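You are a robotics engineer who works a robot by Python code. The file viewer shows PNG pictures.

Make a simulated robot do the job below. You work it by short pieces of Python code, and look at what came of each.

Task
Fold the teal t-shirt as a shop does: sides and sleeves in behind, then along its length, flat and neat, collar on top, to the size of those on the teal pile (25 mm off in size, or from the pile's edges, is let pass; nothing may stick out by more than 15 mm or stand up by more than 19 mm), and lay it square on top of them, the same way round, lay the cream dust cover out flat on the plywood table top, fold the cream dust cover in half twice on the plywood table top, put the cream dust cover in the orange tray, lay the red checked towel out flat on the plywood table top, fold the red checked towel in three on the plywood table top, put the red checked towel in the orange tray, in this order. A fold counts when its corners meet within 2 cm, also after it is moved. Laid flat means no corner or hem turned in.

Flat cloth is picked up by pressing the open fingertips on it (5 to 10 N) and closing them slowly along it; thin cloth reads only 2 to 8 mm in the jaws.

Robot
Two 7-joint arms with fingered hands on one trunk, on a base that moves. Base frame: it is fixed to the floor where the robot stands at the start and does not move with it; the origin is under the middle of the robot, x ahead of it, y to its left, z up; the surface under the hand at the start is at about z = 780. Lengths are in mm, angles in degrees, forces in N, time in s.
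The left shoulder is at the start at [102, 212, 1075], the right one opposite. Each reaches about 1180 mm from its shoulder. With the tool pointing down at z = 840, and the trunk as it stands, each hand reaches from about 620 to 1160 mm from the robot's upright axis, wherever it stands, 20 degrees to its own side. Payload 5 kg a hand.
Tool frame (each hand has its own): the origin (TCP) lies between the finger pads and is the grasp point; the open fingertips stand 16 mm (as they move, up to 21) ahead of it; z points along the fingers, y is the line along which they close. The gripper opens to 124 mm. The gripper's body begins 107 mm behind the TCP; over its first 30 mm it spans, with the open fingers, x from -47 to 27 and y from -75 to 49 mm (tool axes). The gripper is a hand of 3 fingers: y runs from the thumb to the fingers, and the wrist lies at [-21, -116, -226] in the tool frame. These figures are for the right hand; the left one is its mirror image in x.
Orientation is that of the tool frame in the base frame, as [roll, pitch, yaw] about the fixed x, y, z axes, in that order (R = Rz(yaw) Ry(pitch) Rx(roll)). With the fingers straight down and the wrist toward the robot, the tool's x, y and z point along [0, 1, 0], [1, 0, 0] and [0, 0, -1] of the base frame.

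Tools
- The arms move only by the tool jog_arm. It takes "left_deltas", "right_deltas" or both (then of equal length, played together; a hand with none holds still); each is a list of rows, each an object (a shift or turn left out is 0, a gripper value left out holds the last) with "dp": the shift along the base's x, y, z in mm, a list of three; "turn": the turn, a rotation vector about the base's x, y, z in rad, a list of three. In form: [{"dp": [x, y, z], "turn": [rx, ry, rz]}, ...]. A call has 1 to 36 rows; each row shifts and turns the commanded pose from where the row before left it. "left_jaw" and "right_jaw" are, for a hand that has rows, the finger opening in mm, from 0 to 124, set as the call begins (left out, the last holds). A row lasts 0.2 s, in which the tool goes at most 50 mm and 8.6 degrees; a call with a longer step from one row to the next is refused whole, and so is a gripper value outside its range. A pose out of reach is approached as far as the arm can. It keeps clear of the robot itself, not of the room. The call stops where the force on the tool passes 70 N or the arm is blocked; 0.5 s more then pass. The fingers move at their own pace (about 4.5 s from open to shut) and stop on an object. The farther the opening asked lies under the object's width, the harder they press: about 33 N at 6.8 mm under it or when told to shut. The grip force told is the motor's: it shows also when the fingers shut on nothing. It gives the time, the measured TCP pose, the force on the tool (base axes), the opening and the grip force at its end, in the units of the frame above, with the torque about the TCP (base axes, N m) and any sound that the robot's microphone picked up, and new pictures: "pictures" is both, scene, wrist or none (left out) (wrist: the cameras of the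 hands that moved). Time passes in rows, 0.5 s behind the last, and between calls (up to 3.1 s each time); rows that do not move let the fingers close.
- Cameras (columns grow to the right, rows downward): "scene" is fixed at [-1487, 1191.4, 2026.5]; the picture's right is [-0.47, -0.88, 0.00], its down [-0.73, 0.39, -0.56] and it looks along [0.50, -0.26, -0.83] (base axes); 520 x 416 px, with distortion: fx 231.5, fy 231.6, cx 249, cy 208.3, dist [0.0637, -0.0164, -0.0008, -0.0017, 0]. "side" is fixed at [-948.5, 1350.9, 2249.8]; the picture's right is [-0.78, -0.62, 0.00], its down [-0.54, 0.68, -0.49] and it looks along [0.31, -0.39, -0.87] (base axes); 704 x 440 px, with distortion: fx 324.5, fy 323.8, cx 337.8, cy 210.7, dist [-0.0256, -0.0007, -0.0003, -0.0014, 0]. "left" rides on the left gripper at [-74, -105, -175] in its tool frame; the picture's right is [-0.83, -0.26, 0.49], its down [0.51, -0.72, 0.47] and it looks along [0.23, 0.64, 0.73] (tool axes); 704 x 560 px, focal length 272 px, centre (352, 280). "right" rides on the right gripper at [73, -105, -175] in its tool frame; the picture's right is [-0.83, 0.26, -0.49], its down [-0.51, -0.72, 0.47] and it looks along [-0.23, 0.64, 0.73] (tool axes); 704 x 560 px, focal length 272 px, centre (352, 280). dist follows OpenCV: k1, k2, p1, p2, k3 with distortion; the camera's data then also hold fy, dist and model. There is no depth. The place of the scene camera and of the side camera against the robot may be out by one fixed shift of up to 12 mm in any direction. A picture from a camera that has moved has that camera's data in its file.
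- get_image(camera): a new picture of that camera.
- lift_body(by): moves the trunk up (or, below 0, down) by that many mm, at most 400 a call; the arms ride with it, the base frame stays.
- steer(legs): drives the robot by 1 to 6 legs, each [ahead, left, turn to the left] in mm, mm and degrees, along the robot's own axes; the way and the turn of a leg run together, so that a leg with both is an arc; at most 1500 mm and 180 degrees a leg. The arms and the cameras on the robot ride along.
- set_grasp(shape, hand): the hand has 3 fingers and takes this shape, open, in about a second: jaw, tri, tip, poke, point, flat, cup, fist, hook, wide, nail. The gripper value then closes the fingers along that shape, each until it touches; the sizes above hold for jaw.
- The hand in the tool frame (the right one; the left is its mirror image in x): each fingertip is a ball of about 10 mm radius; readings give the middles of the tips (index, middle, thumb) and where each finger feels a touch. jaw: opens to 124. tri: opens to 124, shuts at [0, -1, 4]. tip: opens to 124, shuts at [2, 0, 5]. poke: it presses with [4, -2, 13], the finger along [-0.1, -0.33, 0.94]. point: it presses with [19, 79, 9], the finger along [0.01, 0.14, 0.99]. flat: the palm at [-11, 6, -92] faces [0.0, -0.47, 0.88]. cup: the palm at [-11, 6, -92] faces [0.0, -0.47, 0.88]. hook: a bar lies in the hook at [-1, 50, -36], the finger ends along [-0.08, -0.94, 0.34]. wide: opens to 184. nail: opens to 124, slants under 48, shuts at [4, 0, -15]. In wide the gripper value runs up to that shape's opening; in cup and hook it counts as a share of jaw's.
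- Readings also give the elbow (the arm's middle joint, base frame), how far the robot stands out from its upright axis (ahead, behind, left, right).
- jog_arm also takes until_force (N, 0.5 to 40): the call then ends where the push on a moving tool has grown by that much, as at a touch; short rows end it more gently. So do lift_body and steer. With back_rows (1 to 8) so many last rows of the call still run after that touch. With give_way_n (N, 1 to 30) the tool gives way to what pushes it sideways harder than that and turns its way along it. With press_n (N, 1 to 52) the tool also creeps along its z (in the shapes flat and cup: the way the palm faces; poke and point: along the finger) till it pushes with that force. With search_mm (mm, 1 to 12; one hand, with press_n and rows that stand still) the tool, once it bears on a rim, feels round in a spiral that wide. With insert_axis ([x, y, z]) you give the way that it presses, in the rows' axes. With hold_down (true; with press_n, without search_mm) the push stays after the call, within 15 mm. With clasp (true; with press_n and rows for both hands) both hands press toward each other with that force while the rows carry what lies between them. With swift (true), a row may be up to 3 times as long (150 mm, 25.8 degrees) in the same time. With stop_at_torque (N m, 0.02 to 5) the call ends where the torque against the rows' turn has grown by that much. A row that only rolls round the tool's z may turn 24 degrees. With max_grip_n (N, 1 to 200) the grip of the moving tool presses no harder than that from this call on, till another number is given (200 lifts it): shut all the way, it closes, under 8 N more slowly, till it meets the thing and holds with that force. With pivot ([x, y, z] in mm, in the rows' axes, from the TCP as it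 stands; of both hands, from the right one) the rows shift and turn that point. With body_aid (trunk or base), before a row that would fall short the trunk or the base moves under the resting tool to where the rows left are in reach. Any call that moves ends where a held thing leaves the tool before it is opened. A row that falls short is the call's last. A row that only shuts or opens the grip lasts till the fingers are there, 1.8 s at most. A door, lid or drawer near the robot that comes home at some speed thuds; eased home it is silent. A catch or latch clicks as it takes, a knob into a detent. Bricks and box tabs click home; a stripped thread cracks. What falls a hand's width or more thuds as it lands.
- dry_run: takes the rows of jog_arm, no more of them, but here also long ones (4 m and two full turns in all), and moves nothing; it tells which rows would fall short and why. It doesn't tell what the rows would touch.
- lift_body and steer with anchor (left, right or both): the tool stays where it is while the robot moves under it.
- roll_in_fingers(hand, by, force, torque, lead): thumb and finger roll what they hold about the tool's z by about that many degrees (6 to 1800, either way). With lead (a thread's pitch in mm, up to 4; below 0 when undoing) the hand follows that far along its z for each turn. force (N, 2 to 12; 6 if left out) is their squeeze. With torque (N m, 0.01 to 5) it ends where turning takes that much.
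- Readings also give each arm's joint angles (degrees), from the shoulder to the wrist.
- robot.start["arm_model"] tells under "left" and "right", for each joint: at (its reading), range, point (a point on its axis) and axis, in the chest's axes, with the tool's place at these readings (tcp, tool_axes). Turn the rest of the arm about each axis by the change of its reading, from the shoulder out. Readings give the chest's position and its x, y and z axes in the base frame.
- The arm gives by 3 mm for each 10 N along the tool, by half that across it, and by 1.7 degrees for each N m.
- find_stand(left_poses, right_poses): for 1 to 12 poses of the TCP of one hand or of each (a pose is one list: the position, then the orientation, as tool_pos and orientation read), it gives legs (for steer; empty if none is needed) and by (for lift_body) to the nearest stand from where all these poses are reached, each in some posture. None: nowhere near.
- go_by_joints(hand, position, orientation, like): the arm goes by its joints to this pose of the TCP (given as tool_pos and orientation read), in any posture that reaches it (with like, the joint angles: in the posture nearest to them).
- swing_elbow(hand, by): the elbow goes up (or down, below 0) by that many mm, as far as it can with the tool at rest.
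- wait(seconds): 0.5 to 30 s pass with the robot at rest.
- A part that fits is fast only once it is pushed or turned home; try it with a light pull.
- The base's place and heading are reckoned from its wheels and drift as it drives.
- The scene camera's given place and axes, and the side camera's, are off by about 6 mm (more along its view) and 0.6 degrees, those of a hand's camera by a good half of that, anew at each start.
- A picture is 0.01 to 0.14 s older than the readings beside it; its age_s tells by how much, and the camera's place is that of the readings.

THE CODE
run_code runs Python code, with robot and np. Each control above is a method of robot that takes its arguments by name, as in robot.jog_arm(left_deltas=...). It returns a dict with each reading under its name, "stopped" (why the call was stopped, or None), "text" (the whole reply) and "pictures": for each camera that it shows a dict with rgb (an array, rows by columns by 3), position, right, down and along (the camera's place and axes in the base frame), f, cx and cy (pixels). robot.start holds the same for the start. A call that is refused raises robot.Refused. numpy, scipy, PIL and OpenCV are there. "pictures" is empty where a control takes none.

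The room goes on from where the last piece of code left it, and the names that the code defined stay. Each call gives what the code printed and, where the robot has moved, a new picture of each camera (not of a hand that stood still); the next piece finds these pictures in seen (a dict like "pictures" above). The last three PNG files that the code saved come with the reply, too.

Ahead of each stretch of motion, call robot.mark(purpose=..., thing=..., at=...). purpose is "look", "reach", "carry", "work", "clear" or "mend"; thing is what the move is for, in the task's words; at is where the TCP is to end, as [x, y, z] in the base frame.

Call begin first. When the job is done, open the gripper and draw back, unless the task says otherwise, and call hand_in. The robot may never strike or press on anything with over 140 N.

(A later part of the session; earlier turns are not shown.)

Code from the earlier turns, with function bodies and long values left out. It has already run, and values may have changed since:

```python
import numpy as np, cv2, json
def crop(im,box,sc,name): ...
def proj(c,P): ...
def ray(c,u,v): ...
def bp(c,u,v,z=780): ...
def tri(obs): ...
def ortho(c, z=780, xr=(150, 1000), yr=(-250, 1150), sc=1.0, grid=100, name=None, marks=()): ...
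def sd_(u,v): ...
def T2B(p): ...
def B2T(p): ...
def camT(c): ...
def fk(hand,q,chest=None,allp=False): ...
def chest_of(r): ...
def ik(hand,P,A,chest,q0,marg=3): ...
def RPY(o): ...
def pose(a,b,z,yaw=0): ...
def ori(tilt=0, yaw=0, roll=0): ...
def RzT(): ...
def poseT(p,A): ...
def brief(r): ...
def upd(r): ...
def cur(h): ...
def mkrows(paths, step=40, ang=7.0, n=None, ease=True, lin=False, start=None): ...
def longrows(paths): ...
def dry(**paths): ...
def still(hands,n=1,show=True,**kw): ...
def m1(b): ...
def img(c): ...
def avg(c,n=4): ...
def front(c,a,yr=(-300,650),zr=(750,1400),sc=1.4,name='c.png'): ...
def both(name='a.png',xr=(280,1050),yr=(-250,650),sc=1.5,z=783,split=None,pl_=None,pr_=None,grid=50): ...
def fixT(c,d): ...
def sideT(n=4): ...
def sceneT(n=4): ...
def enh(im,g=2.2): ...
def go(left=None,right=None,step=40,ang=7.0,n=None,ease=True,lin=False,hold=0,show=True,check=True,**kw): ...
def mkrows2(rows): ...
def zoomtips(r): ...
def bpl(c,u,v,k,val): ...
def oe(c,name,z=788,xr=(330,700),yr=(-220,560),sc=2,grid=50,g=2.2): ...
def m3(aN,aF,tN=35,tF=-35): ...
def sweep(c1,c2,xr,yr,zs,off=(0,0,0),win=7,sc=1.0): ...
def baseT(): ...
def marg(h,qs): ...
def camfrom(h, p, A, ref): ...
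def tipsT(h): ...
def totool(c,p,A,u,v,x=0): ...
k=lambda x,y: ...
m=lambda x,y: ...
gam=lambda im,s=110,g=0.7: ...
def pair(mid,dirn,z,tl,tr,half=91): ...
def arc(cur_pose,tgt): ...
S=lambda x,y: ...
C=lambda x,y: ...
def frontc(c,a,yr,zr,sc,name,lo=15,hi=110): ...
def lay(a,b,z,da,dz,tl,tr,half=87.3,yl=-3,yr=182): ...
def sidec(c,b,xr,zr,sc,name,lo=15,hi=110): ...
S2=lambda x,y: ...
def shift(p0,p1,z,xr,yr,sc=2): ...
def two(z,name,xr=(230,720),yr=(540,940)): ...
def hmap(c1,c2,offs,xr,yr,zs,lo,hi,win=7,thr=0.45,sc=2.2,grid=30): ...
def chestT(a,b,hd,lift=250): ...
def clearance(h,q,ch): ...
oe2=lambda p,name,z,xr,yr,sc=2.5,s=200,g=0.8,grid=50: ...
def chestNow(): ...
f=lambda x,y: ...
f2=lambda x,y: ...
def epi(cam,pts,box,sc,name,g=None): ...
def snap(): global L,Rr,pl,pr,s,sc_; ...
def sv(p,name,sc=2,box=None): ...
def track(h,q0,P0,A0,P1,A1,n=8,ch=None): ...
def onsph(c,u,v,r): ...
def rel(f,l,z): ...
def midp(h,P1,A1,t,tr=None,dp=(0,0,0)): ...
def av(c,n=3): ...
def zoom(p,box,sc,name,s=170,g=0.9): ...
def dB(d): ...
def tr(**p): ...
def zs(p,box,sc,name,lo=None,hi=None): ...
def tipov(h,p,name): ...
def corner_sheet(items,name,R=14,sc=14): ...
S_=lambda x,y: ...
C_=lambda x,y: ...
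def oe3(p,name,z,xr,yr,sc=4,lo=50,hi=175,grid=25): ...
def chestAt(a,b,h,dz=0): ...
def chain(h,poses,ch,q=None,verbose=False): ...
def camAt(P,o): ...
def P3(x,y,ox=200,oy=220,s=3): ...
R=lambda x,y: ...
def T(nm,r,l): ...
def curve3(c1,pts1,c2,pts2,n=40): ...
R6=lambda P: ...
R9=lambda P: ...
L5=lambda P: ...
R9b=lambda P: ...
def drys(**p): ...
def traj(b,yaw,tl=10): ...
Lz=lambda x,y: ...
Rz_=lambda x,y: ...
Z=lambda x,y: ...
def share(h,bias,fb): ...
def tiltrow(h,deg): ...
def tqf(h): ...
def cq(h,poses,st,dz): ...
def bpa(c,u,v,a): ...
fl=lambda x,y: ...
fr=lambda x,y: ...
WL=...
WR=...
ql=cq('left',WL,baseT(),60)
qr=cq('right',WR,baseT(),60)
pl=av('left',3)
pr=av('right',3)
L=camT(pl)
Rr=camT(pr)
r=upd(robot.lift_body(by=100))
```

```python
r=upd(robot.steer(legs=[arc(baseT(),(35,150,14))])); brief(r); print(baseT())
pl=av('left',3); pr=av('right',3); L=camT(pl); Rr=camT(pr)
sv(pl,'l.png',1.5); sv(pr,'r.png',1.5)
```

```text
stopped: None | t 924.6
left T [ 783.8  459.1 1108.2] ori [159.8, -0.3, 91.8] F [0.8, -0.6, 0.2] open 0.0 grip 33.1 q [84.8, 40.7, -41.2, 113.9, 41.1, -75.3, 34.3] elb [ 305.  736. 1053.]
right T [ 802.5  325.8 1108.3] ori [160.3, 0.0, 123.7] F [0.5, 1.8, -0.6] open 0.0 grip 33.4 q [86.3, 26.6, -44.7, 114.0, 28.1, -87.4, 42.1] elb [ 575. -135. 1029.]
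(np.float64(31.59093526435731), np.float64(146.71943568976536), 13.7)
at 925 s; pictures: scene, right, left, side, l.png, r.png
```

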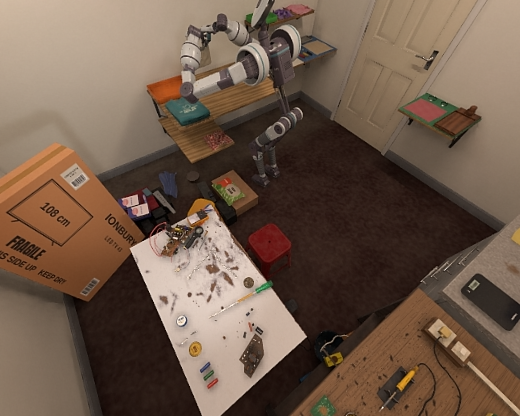

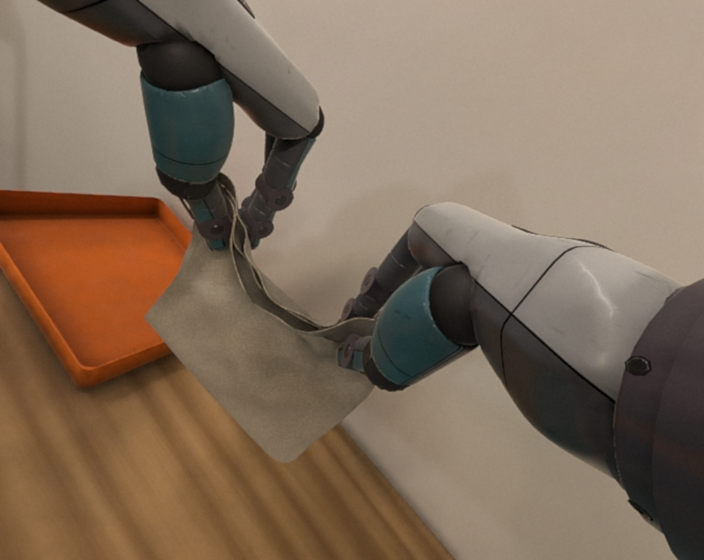

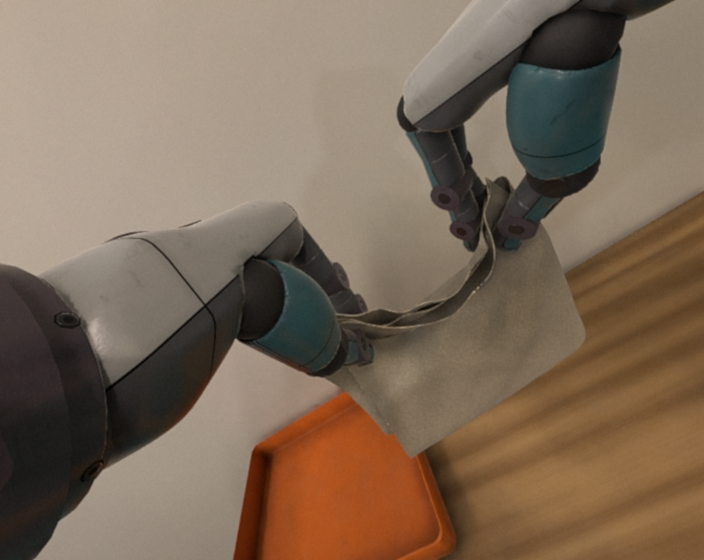

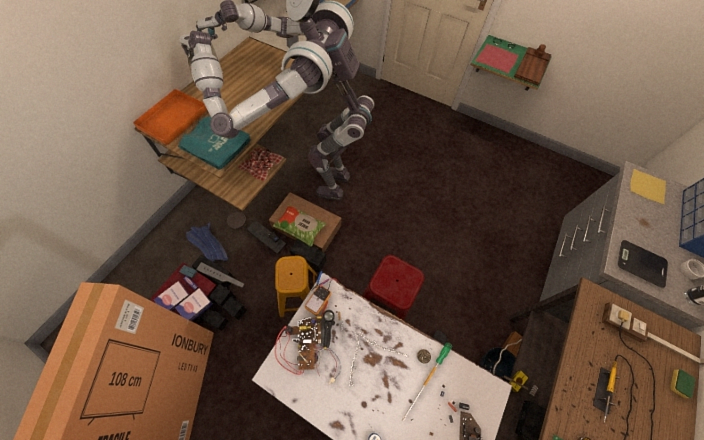

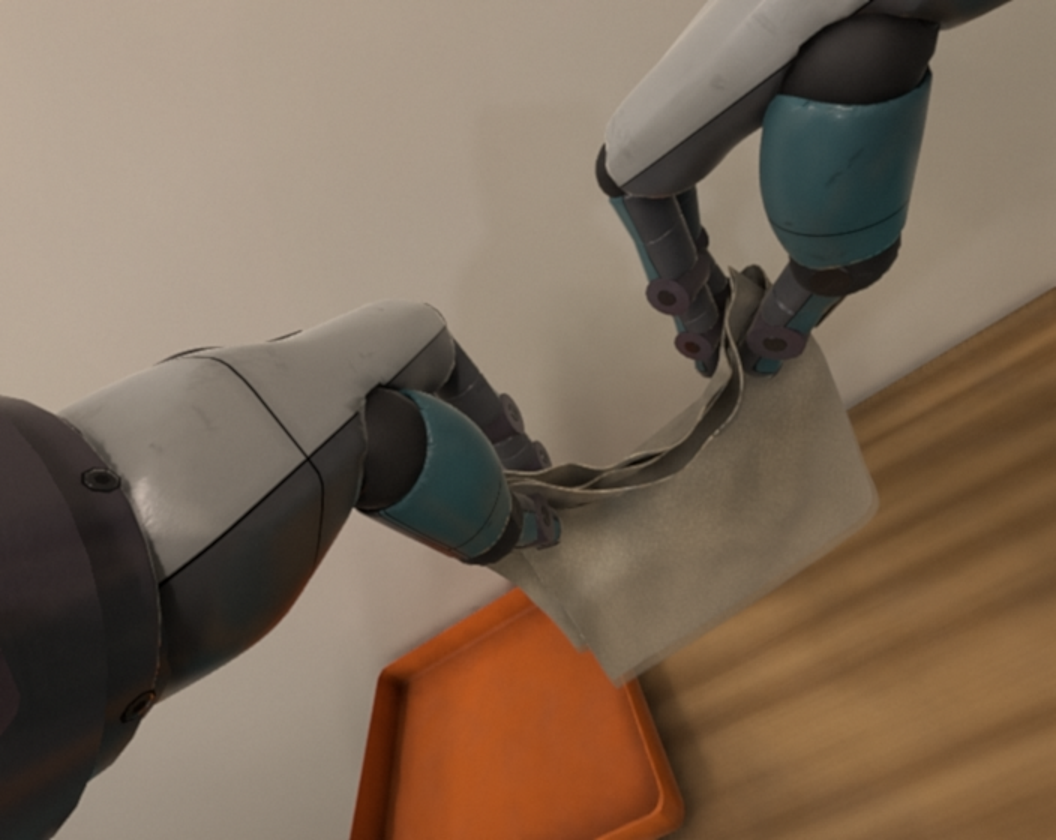

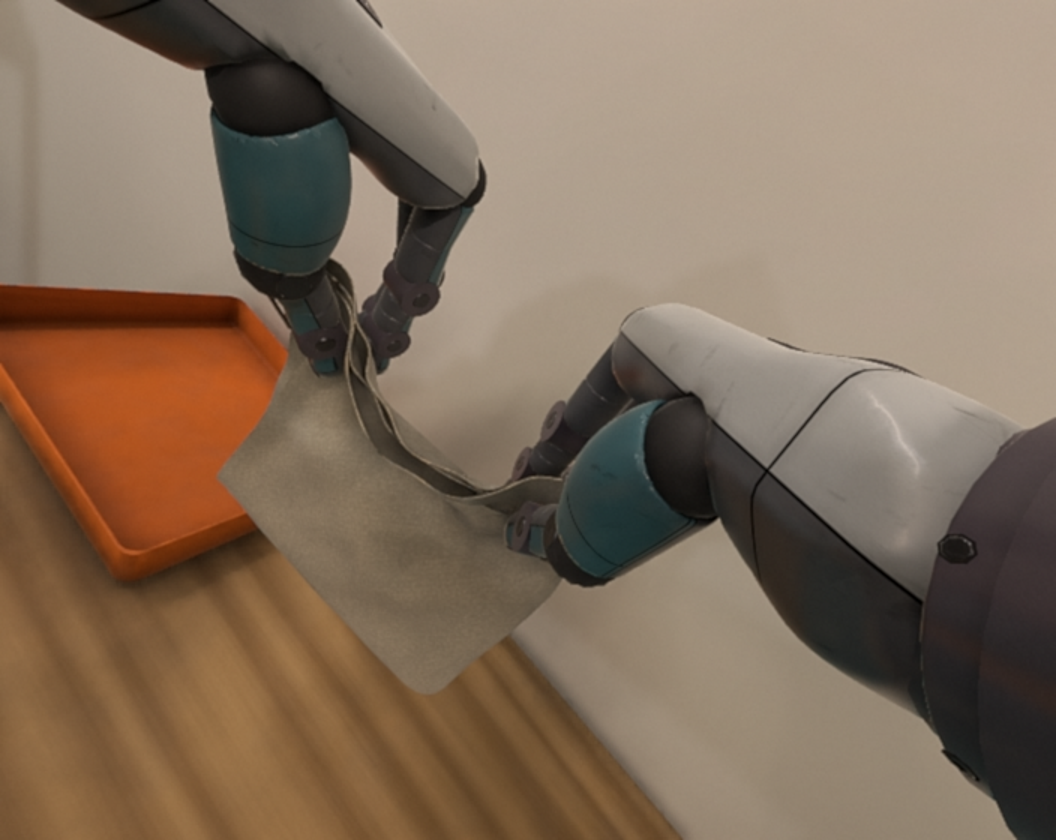

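```python
T=lambda a,b:tri([(L,a[0]/1.5-2,a[1]/1.5),(Rr,b[0]/1.5,b[1]/1.5)])
print('rim far-left',T((381,671),(240,297)))
print('floor far-left',T((407,685),(240,326)))
print('rim near-right',T((664,805),(127,551)))
print('foot near-right',T((682,826),(123,583)))
oe3(pl,'ol.png',835,(660,1060),(480,920),sc=2.2,lo=0,hi=200)
oe3(pr,'or.png',835,(660,1060),(480,920),sc=2.2,lo=0,hi=200)
```

```text
rim far-left (array([1077.56265475,  976.56492287,  748.46873089]), [array([-0.6, -1.9]), array([-1.7,  0.9])])
floor far-left (array([1102.14996073,  999.39137148,  661.59019973]), [array([-0.5, -3.9]), array([-3.6,  1.1])])
rim near-right (array([733.42485589, 521.19154519, 851.88674778]), [array([-0.7, -1.5]), array([-1.4,  0.8])])
foot near-right (array([745.29060385, 542.54307685, 755.72777909]), [array([-0.9, -1.9]), array([-1.7,  1. ])])
at 925 s; pictures: ol.png, or.png
```

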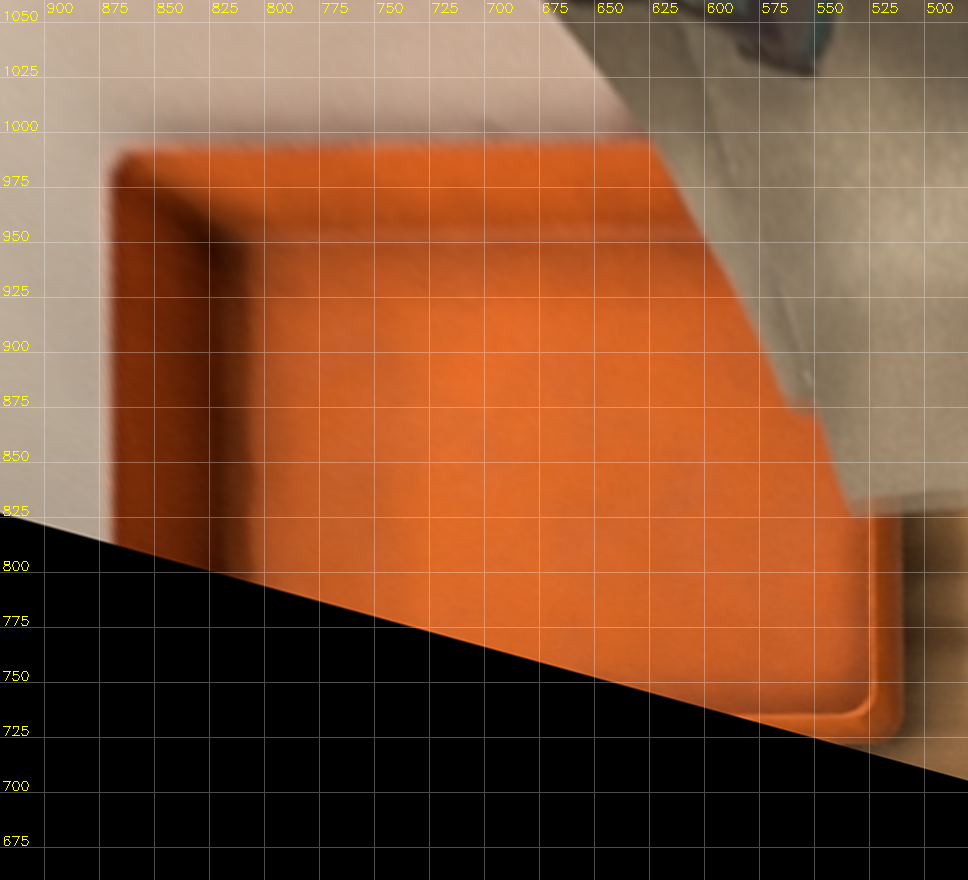

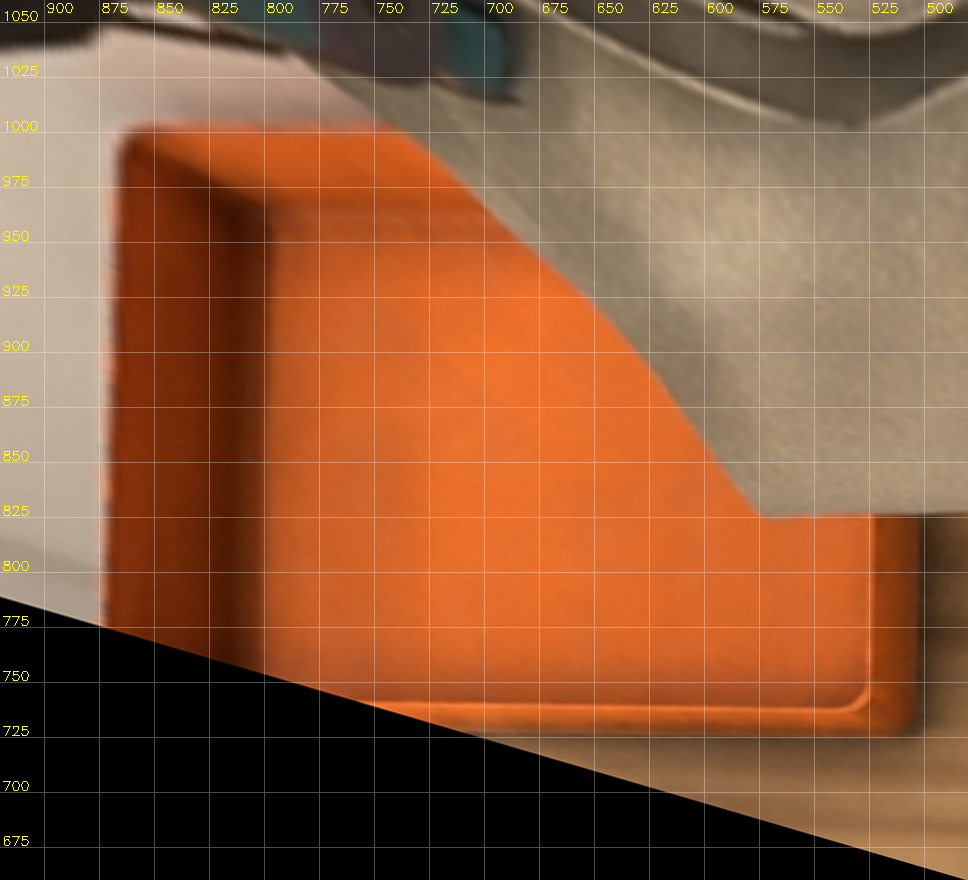

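```python
P,A=cur('left')
def onplane(c,u,v,P,A,x0=0):
    p0=np.r_[np.array(bp(c,u,v,700.),float)[:2],700.]; p1=np.r_[np.array(bp(c,u,v,800.),float)[:2],800.]
    q0=A.T@(p0-P); q1=A.T@(p1-P); t=(x0-q0[0])/(q1[0]-q0[0]); return (q0+t*(q1-q0)).round(0)[1:]
print([onplane(Rr,u/1.5,v/1.5,P,A).tolist() for u,v in [(320,374),(297,345),(272,300),(243,283),(233,245),(215,180),(210,112),(205,70),(80,15)]])
print('tail',[onplane(Rr,u/1.5,v/1.5,P,A).tolist() for u,v in [(330,260),(352,300),(350,350)]])
print('fingers',[onplane(Rr,u/1.5,v/1.5,P,A,-9).tolist() for u,v in [(385,370),(412,340),(440,298),(470,205),(485,170)]])
```

```text
[[-15.0, 21.0], [-26.0, -6.0], [-34.0, -36.0], [-44.0, -47.0], [-44.0, -64.0], [-46.0, -87.0], [-43.0, -106.0], [-43.0, -116.0], [-65.0, -124.0]]
tail [[-8.0, -51.0], [3.0, -26.0], [3.0, 9.0]]
fingers [[21.0, 25.0], [37.0, 6.0], [52.0, -22.0], [57.0, -77.0], [61.0, -94.0]]
at 925 s; pictures: none, as the robot has not moved
```

```python
print('wall',bp(Rr,512/1.5,635/1.5,782),bp(Rr,680/1.5,838/1.5,782), bp(L,850/1.5-2,408/1.5,782))
WL=[(np.array([850,690,1090.]),ori(22,-5)),(np.array([945,760,1030.]),ori(25,-6)),(np.array([968,760,975.]),ori(26,-6))]
WR=[(np.array([858,555.5,1090.]),ori(22,26)),(np.array([945,625,1030.]),ori(25,25)),(np.array([968,625,975.]),ori(26,25))]
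WL2=[(np.array([960,760,948.]),ori(26,-6)),(np.array([822,760,818.]),ori(20,-6))]; WR2=[(np.array([960,625,948.]),ori(26,25)),(np.array([822,625,818.]),ori(20,25))]
print(drys(left=WL+WL2,right=WR+WR2))
```

```text
wall [1013.76174506  237.58366457  782.        ] [1002.81675905  -50.09293334  782.        ] [1021.59577512  143.13243154  782.        ]
every row is in reach
at 925 s; pictures: scene, side
```

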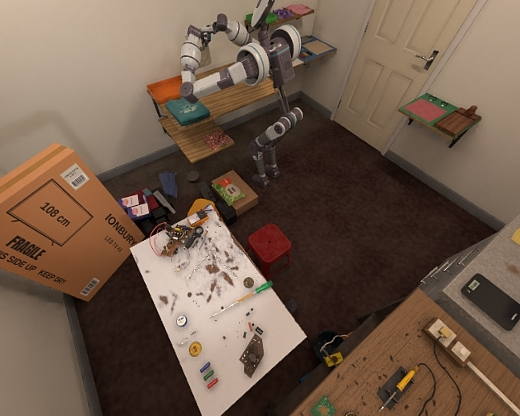

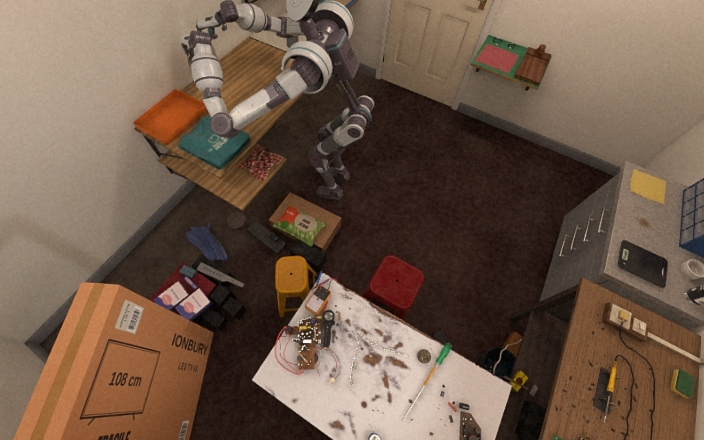

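```python
WL[-1]=(np.array([965,760,975.]),ori(26,-6)); WR[-1]=(np.array([965,625,975.]),ori(26,25))
go(left=WL,right=WR,step=25)
pl=av('left',3); pr=av('right',3); L=camT(pl); Rr=camT(pr)
sv(pl,'l.png',1.5); sv(pr,'r.png',1.5)
```

```text
stopped: None | t 929.9
left T [964.6 760.1 975.8] ori [153.9, -0.2, 90.3] F [0.3, -1.5, 0.5] open 0.0 grip 32.8 q [86.4, 35.6, -35.4, 57.9, 68.8, -42.0, -21.5] elb [ 337.  711. 1053.]
right T [963.4 625.6 976.2] ori [154.1, 0.2, 121.2] F [0.6, 3.1, -1.1] open 0.0 grip 33.0 q [105.0, -2.4, -80.8, 53.1, 21.0, -49.6, 63.9] elb [ 591.  124. 1137.]
at 930 s; pictures: scene, right, left, side, l.png, r.png
```

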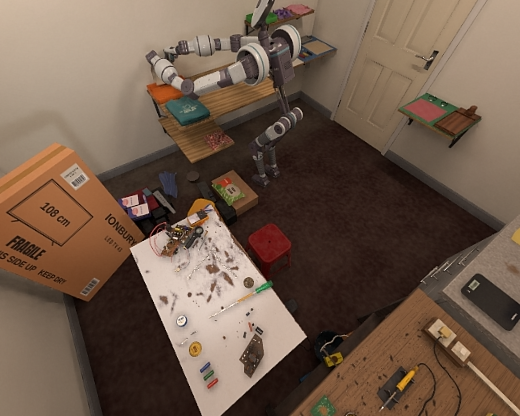

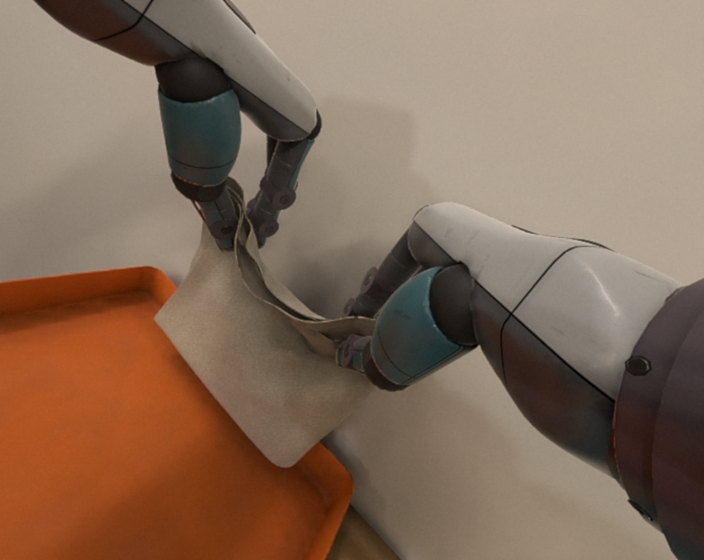

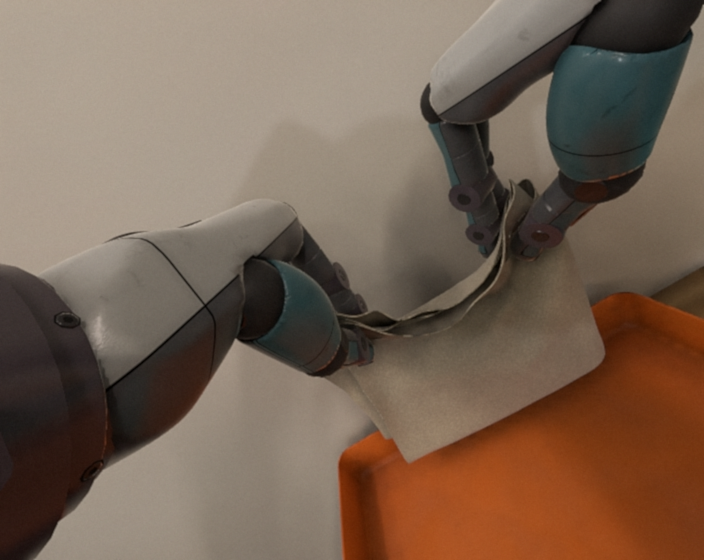

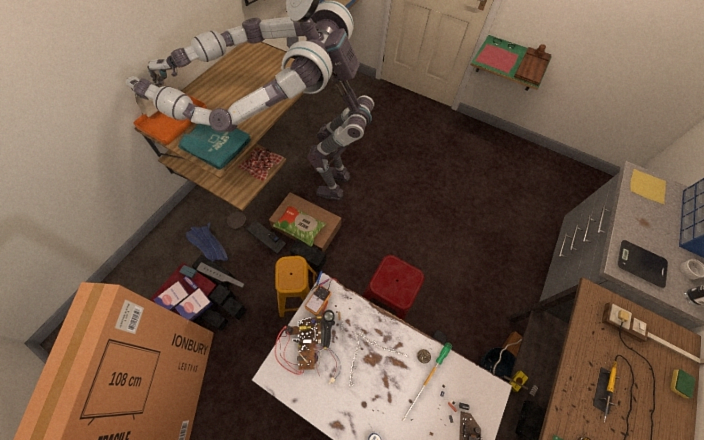

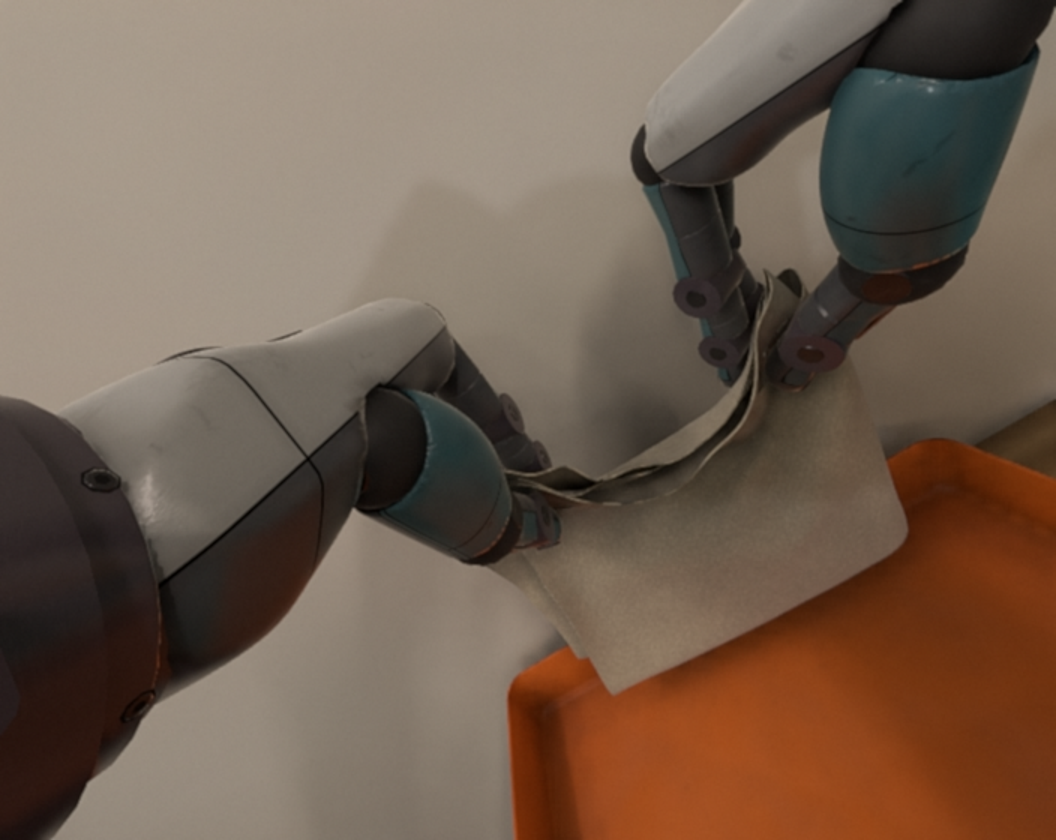

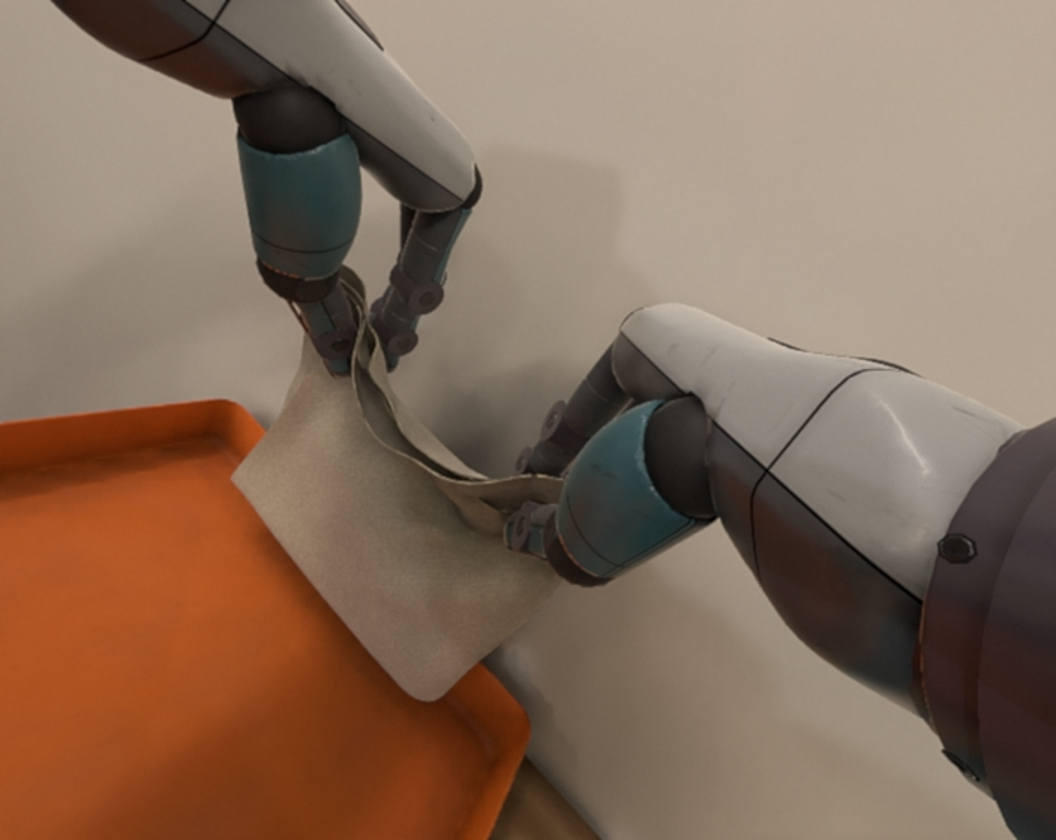

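```python
print('L corner',T((614,694),(232,479)),'hinge corner',T((904,538),(428,700)))
print('rim far-left',T((511,688),(226,401)),'rim far-right',T((940,438),(530,720)))
print('floor far-left',T((545,712),(222,442)),'floor far-right',T((945,487),(494,750)))
oe3(pl,'ol.png',786,(800,1060),(480,920),sc=2.2,lo=0,hi=200)
oe3(pr,'or.png',786,(800,1060),(480,920),sc=2.2,lo=0,hi=200)
```

```text
L corner (array([947.68035663, 789.4882351 , 840.03015072]), [array([-0.4, -1.2]), array([-1. ,  0.5])]) hinge corner (array([957.13164433, 595.21430314, 822.63487143]), [array([0.2, 0.2]), array([ 0.2, -0.2])])
rim far-left (array([991.25549295, 867.80763846, 834.91622779]), [array([-0.4, -1.5]), array([-1.2,  0.6])]) rim far-right (array([989.63659736, 534.71064307, 837.91602124]), [array([1.1, 1. ]), array([ 0.8, -1.1])])
floor far-left (array([1003.79979048,  872.68534841,  778.93056254]), [array([-0.7, -3.1]), array([-2.7,  1.1])]) floor far-right (array([998.77891403, 531.16962615, 781.31255143]), [array([2.1, 1.9]), array([ 1.5, -2.1])])
at 930 s; pictures: ol.png, or.png
```

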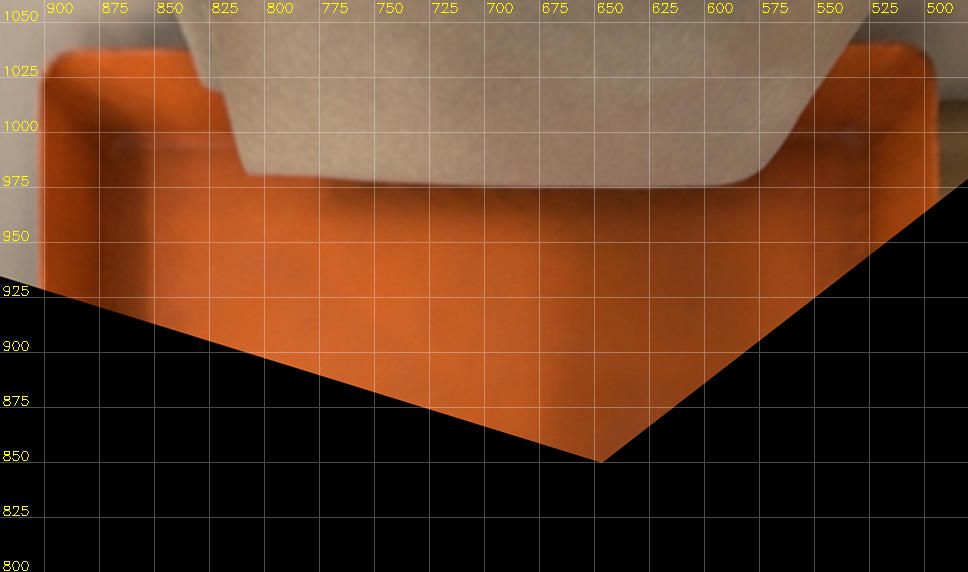

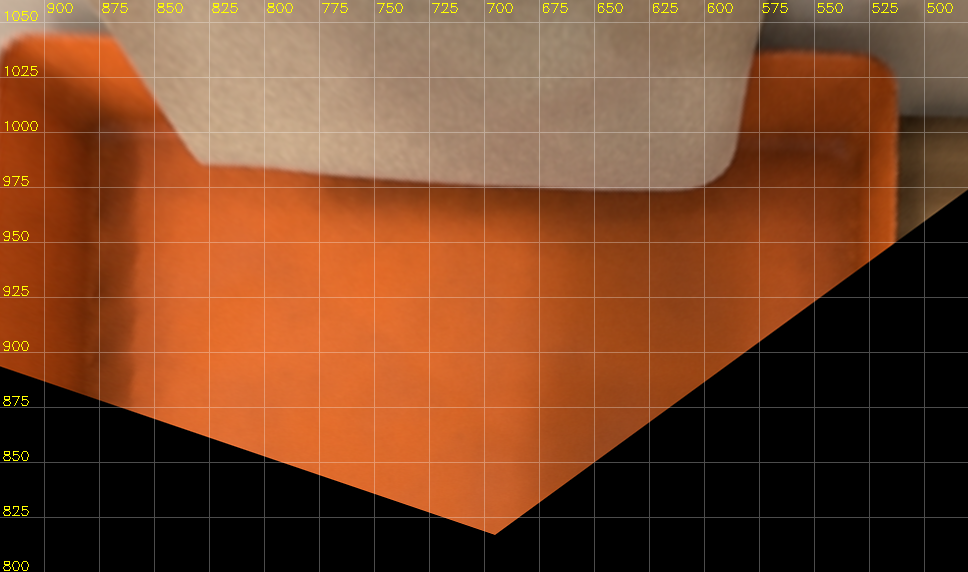

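```python
WL2=[(np.array([968,760,945.]),ori(26,-6)),(np.array([945,760,929.]),ori(26,-6)),(np.array([850,760,840.]),ori(22,-6)),(np.array([816,760,815.]),ori(19,-6))]
WR2=[(np.array([968,626,945.]),ori(26,25)),(np.array([945,626,929.]),ori(26,25)),(np.array([850,626,840.]),ori(22,25)),(np.array([816,626,815.]),ori(19,25))]
go(left=WL2,right=WR2,step=11)
pl=av('left',3); pr=av('right',3); L=camT(pl); Rr=camT(pr)
sv(pl,'l.png',1.5); sv(pr,'r.png',1.5)
```

```text
stopped: None | t 935.6
left T [815.7 760.1 815.5] ori [160.7, 0.0, 90.5] F [0.5, -1.2, 0.6] open 0.0 grip 33.1 q [65.3, 47.7, -34.5, 77.0, 66.7, -37.3, -12.7] elb [194. 756. 988.]
right T [816.7 625.8 815.3] ori [160.8, 0.0, 121.3] F [0.8, 2.3, 1.2] open 0.0 grip 32.8 q [94.1, 0.0, -86.9, 68.4, 13.1, -60.1, 75.7] elb [ 570.   99. 1048.]
at 936 s; pictures: scene, right, left, side, l.png, r.png
```

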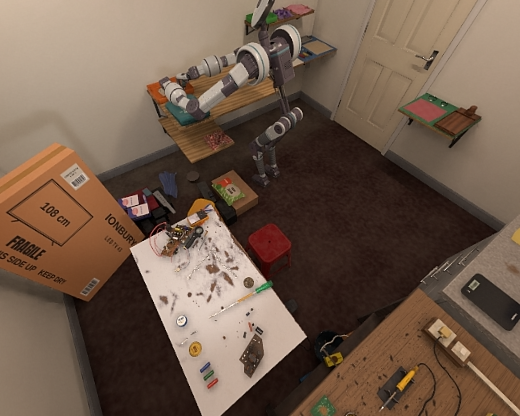

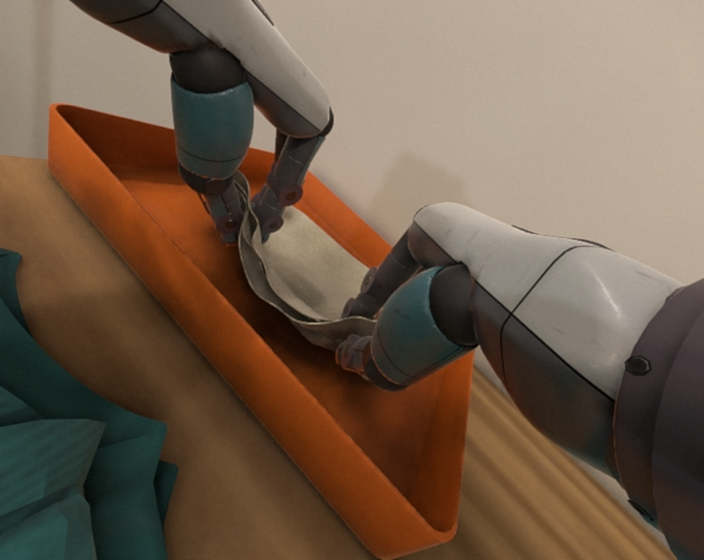

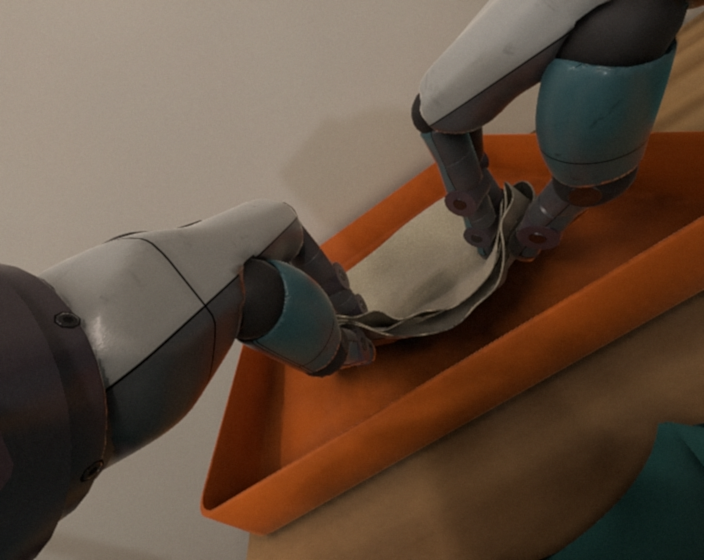

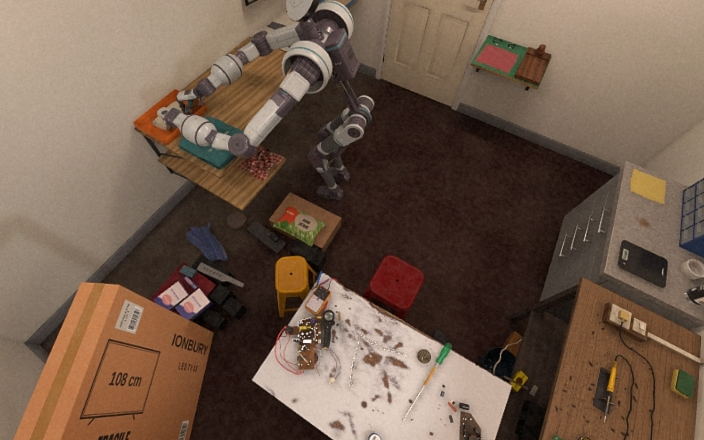

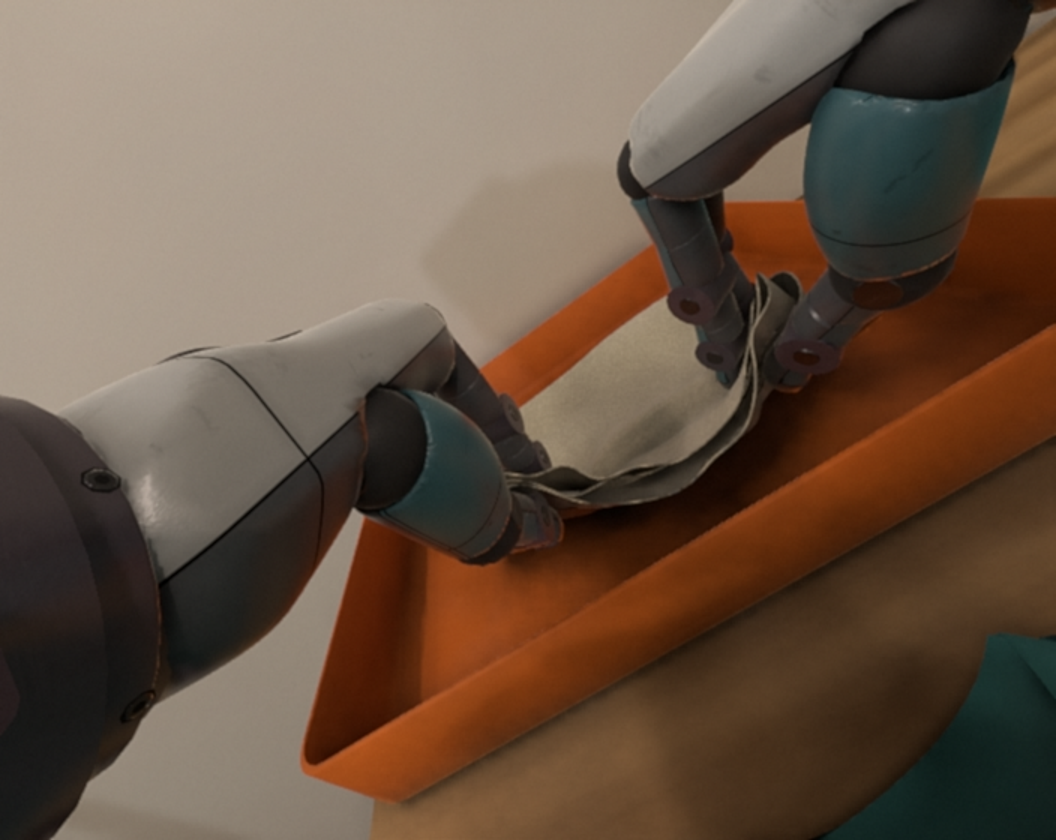

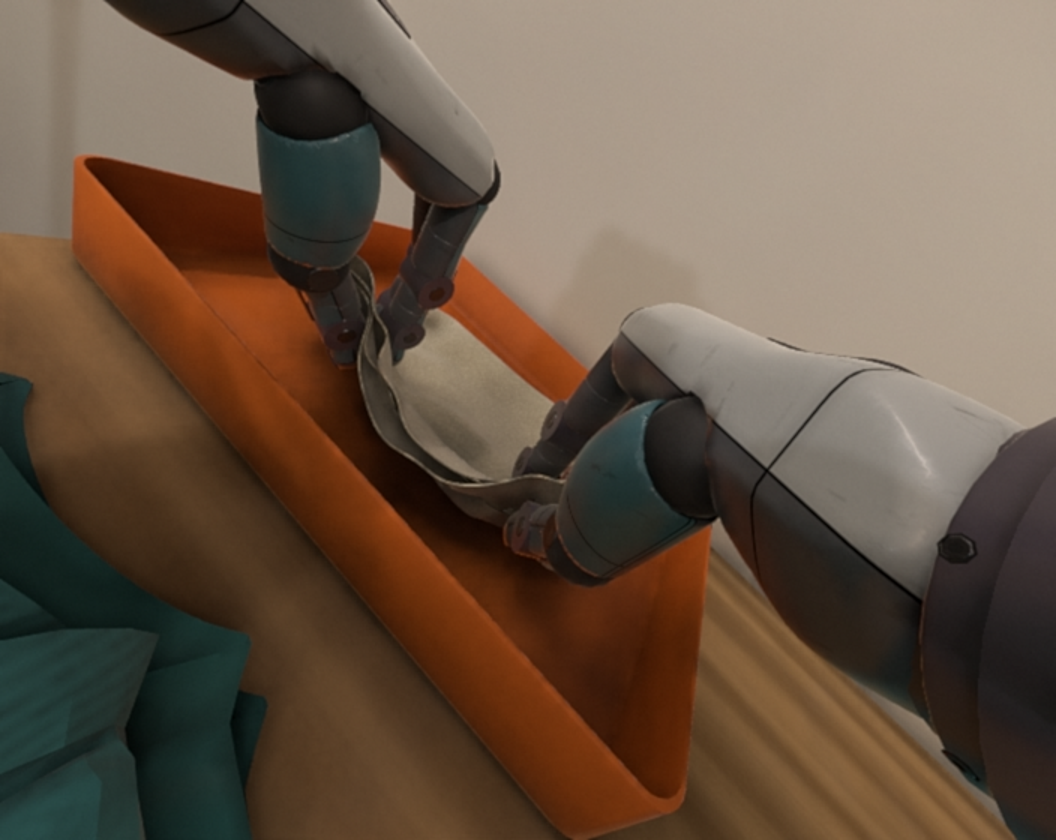

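```python
print('near-left rim',T((303,768),(82,157)))
print([bp(Rr,u/1.5,v/1.5,837).round(0) for u,v in [(180,270),(400,510),(600,770),(683,797)]])
robot.mark(purpose='clear',thing='cream dust cover',at=list(map(float,T2B(np.array([770,626,920.])))))
still(['left','right'],9,left_jaw=48,right_jaw=48)
print(tipsT('left'),tipsT('right'))
pl=av('left',3); pr=av('right',3); L=camT(pl); Rr=camT(pr)
sv(pl,'l.png',1.5); sv(pr,'r.png',1.5)
```

```text
near-left rim (array([738.68541554, 863.89663315, 833.60354147]), [array([ 0.4, -6.2]), array([-5.8,  0.2])])
[array([736., 783., 837.]), array([734., 656., 837.]), array([723., 563., 837.]), array([738., 535., 837.])]
stopped: None | t 938.3
left T [815.6 760.1 815.3] ori [160.7, 0.0, 90.5] F [0.1, 0.8, 0.5] open 48.0 grip 0.0 q [65.3, 47.7, -34.5, 77.0, 66.6, -37.3, -12.6] elb [194. 756. 988.]
right T [816.6 625.3 814.6] ori [160.9, 0.0, 121.4] F [0.6, 0.5, -0.5] open 49.2 grip 0.1 q [94.1, 0.1, -86.9, 68.5, 13.2, -60.1, 75.6] elb [ 570.   98. 1048.]
[[848.3 747.3 821.9]
 [850.  773.2 821.6]
 [783.9 763.4 800. ]] [[843.3 647.6 819.9]
 [853.2 625.  820.4]
 [787.4 611.6 800.3]]
at 938 s; pictures: scene, right, left, side, l.png, r.png
```

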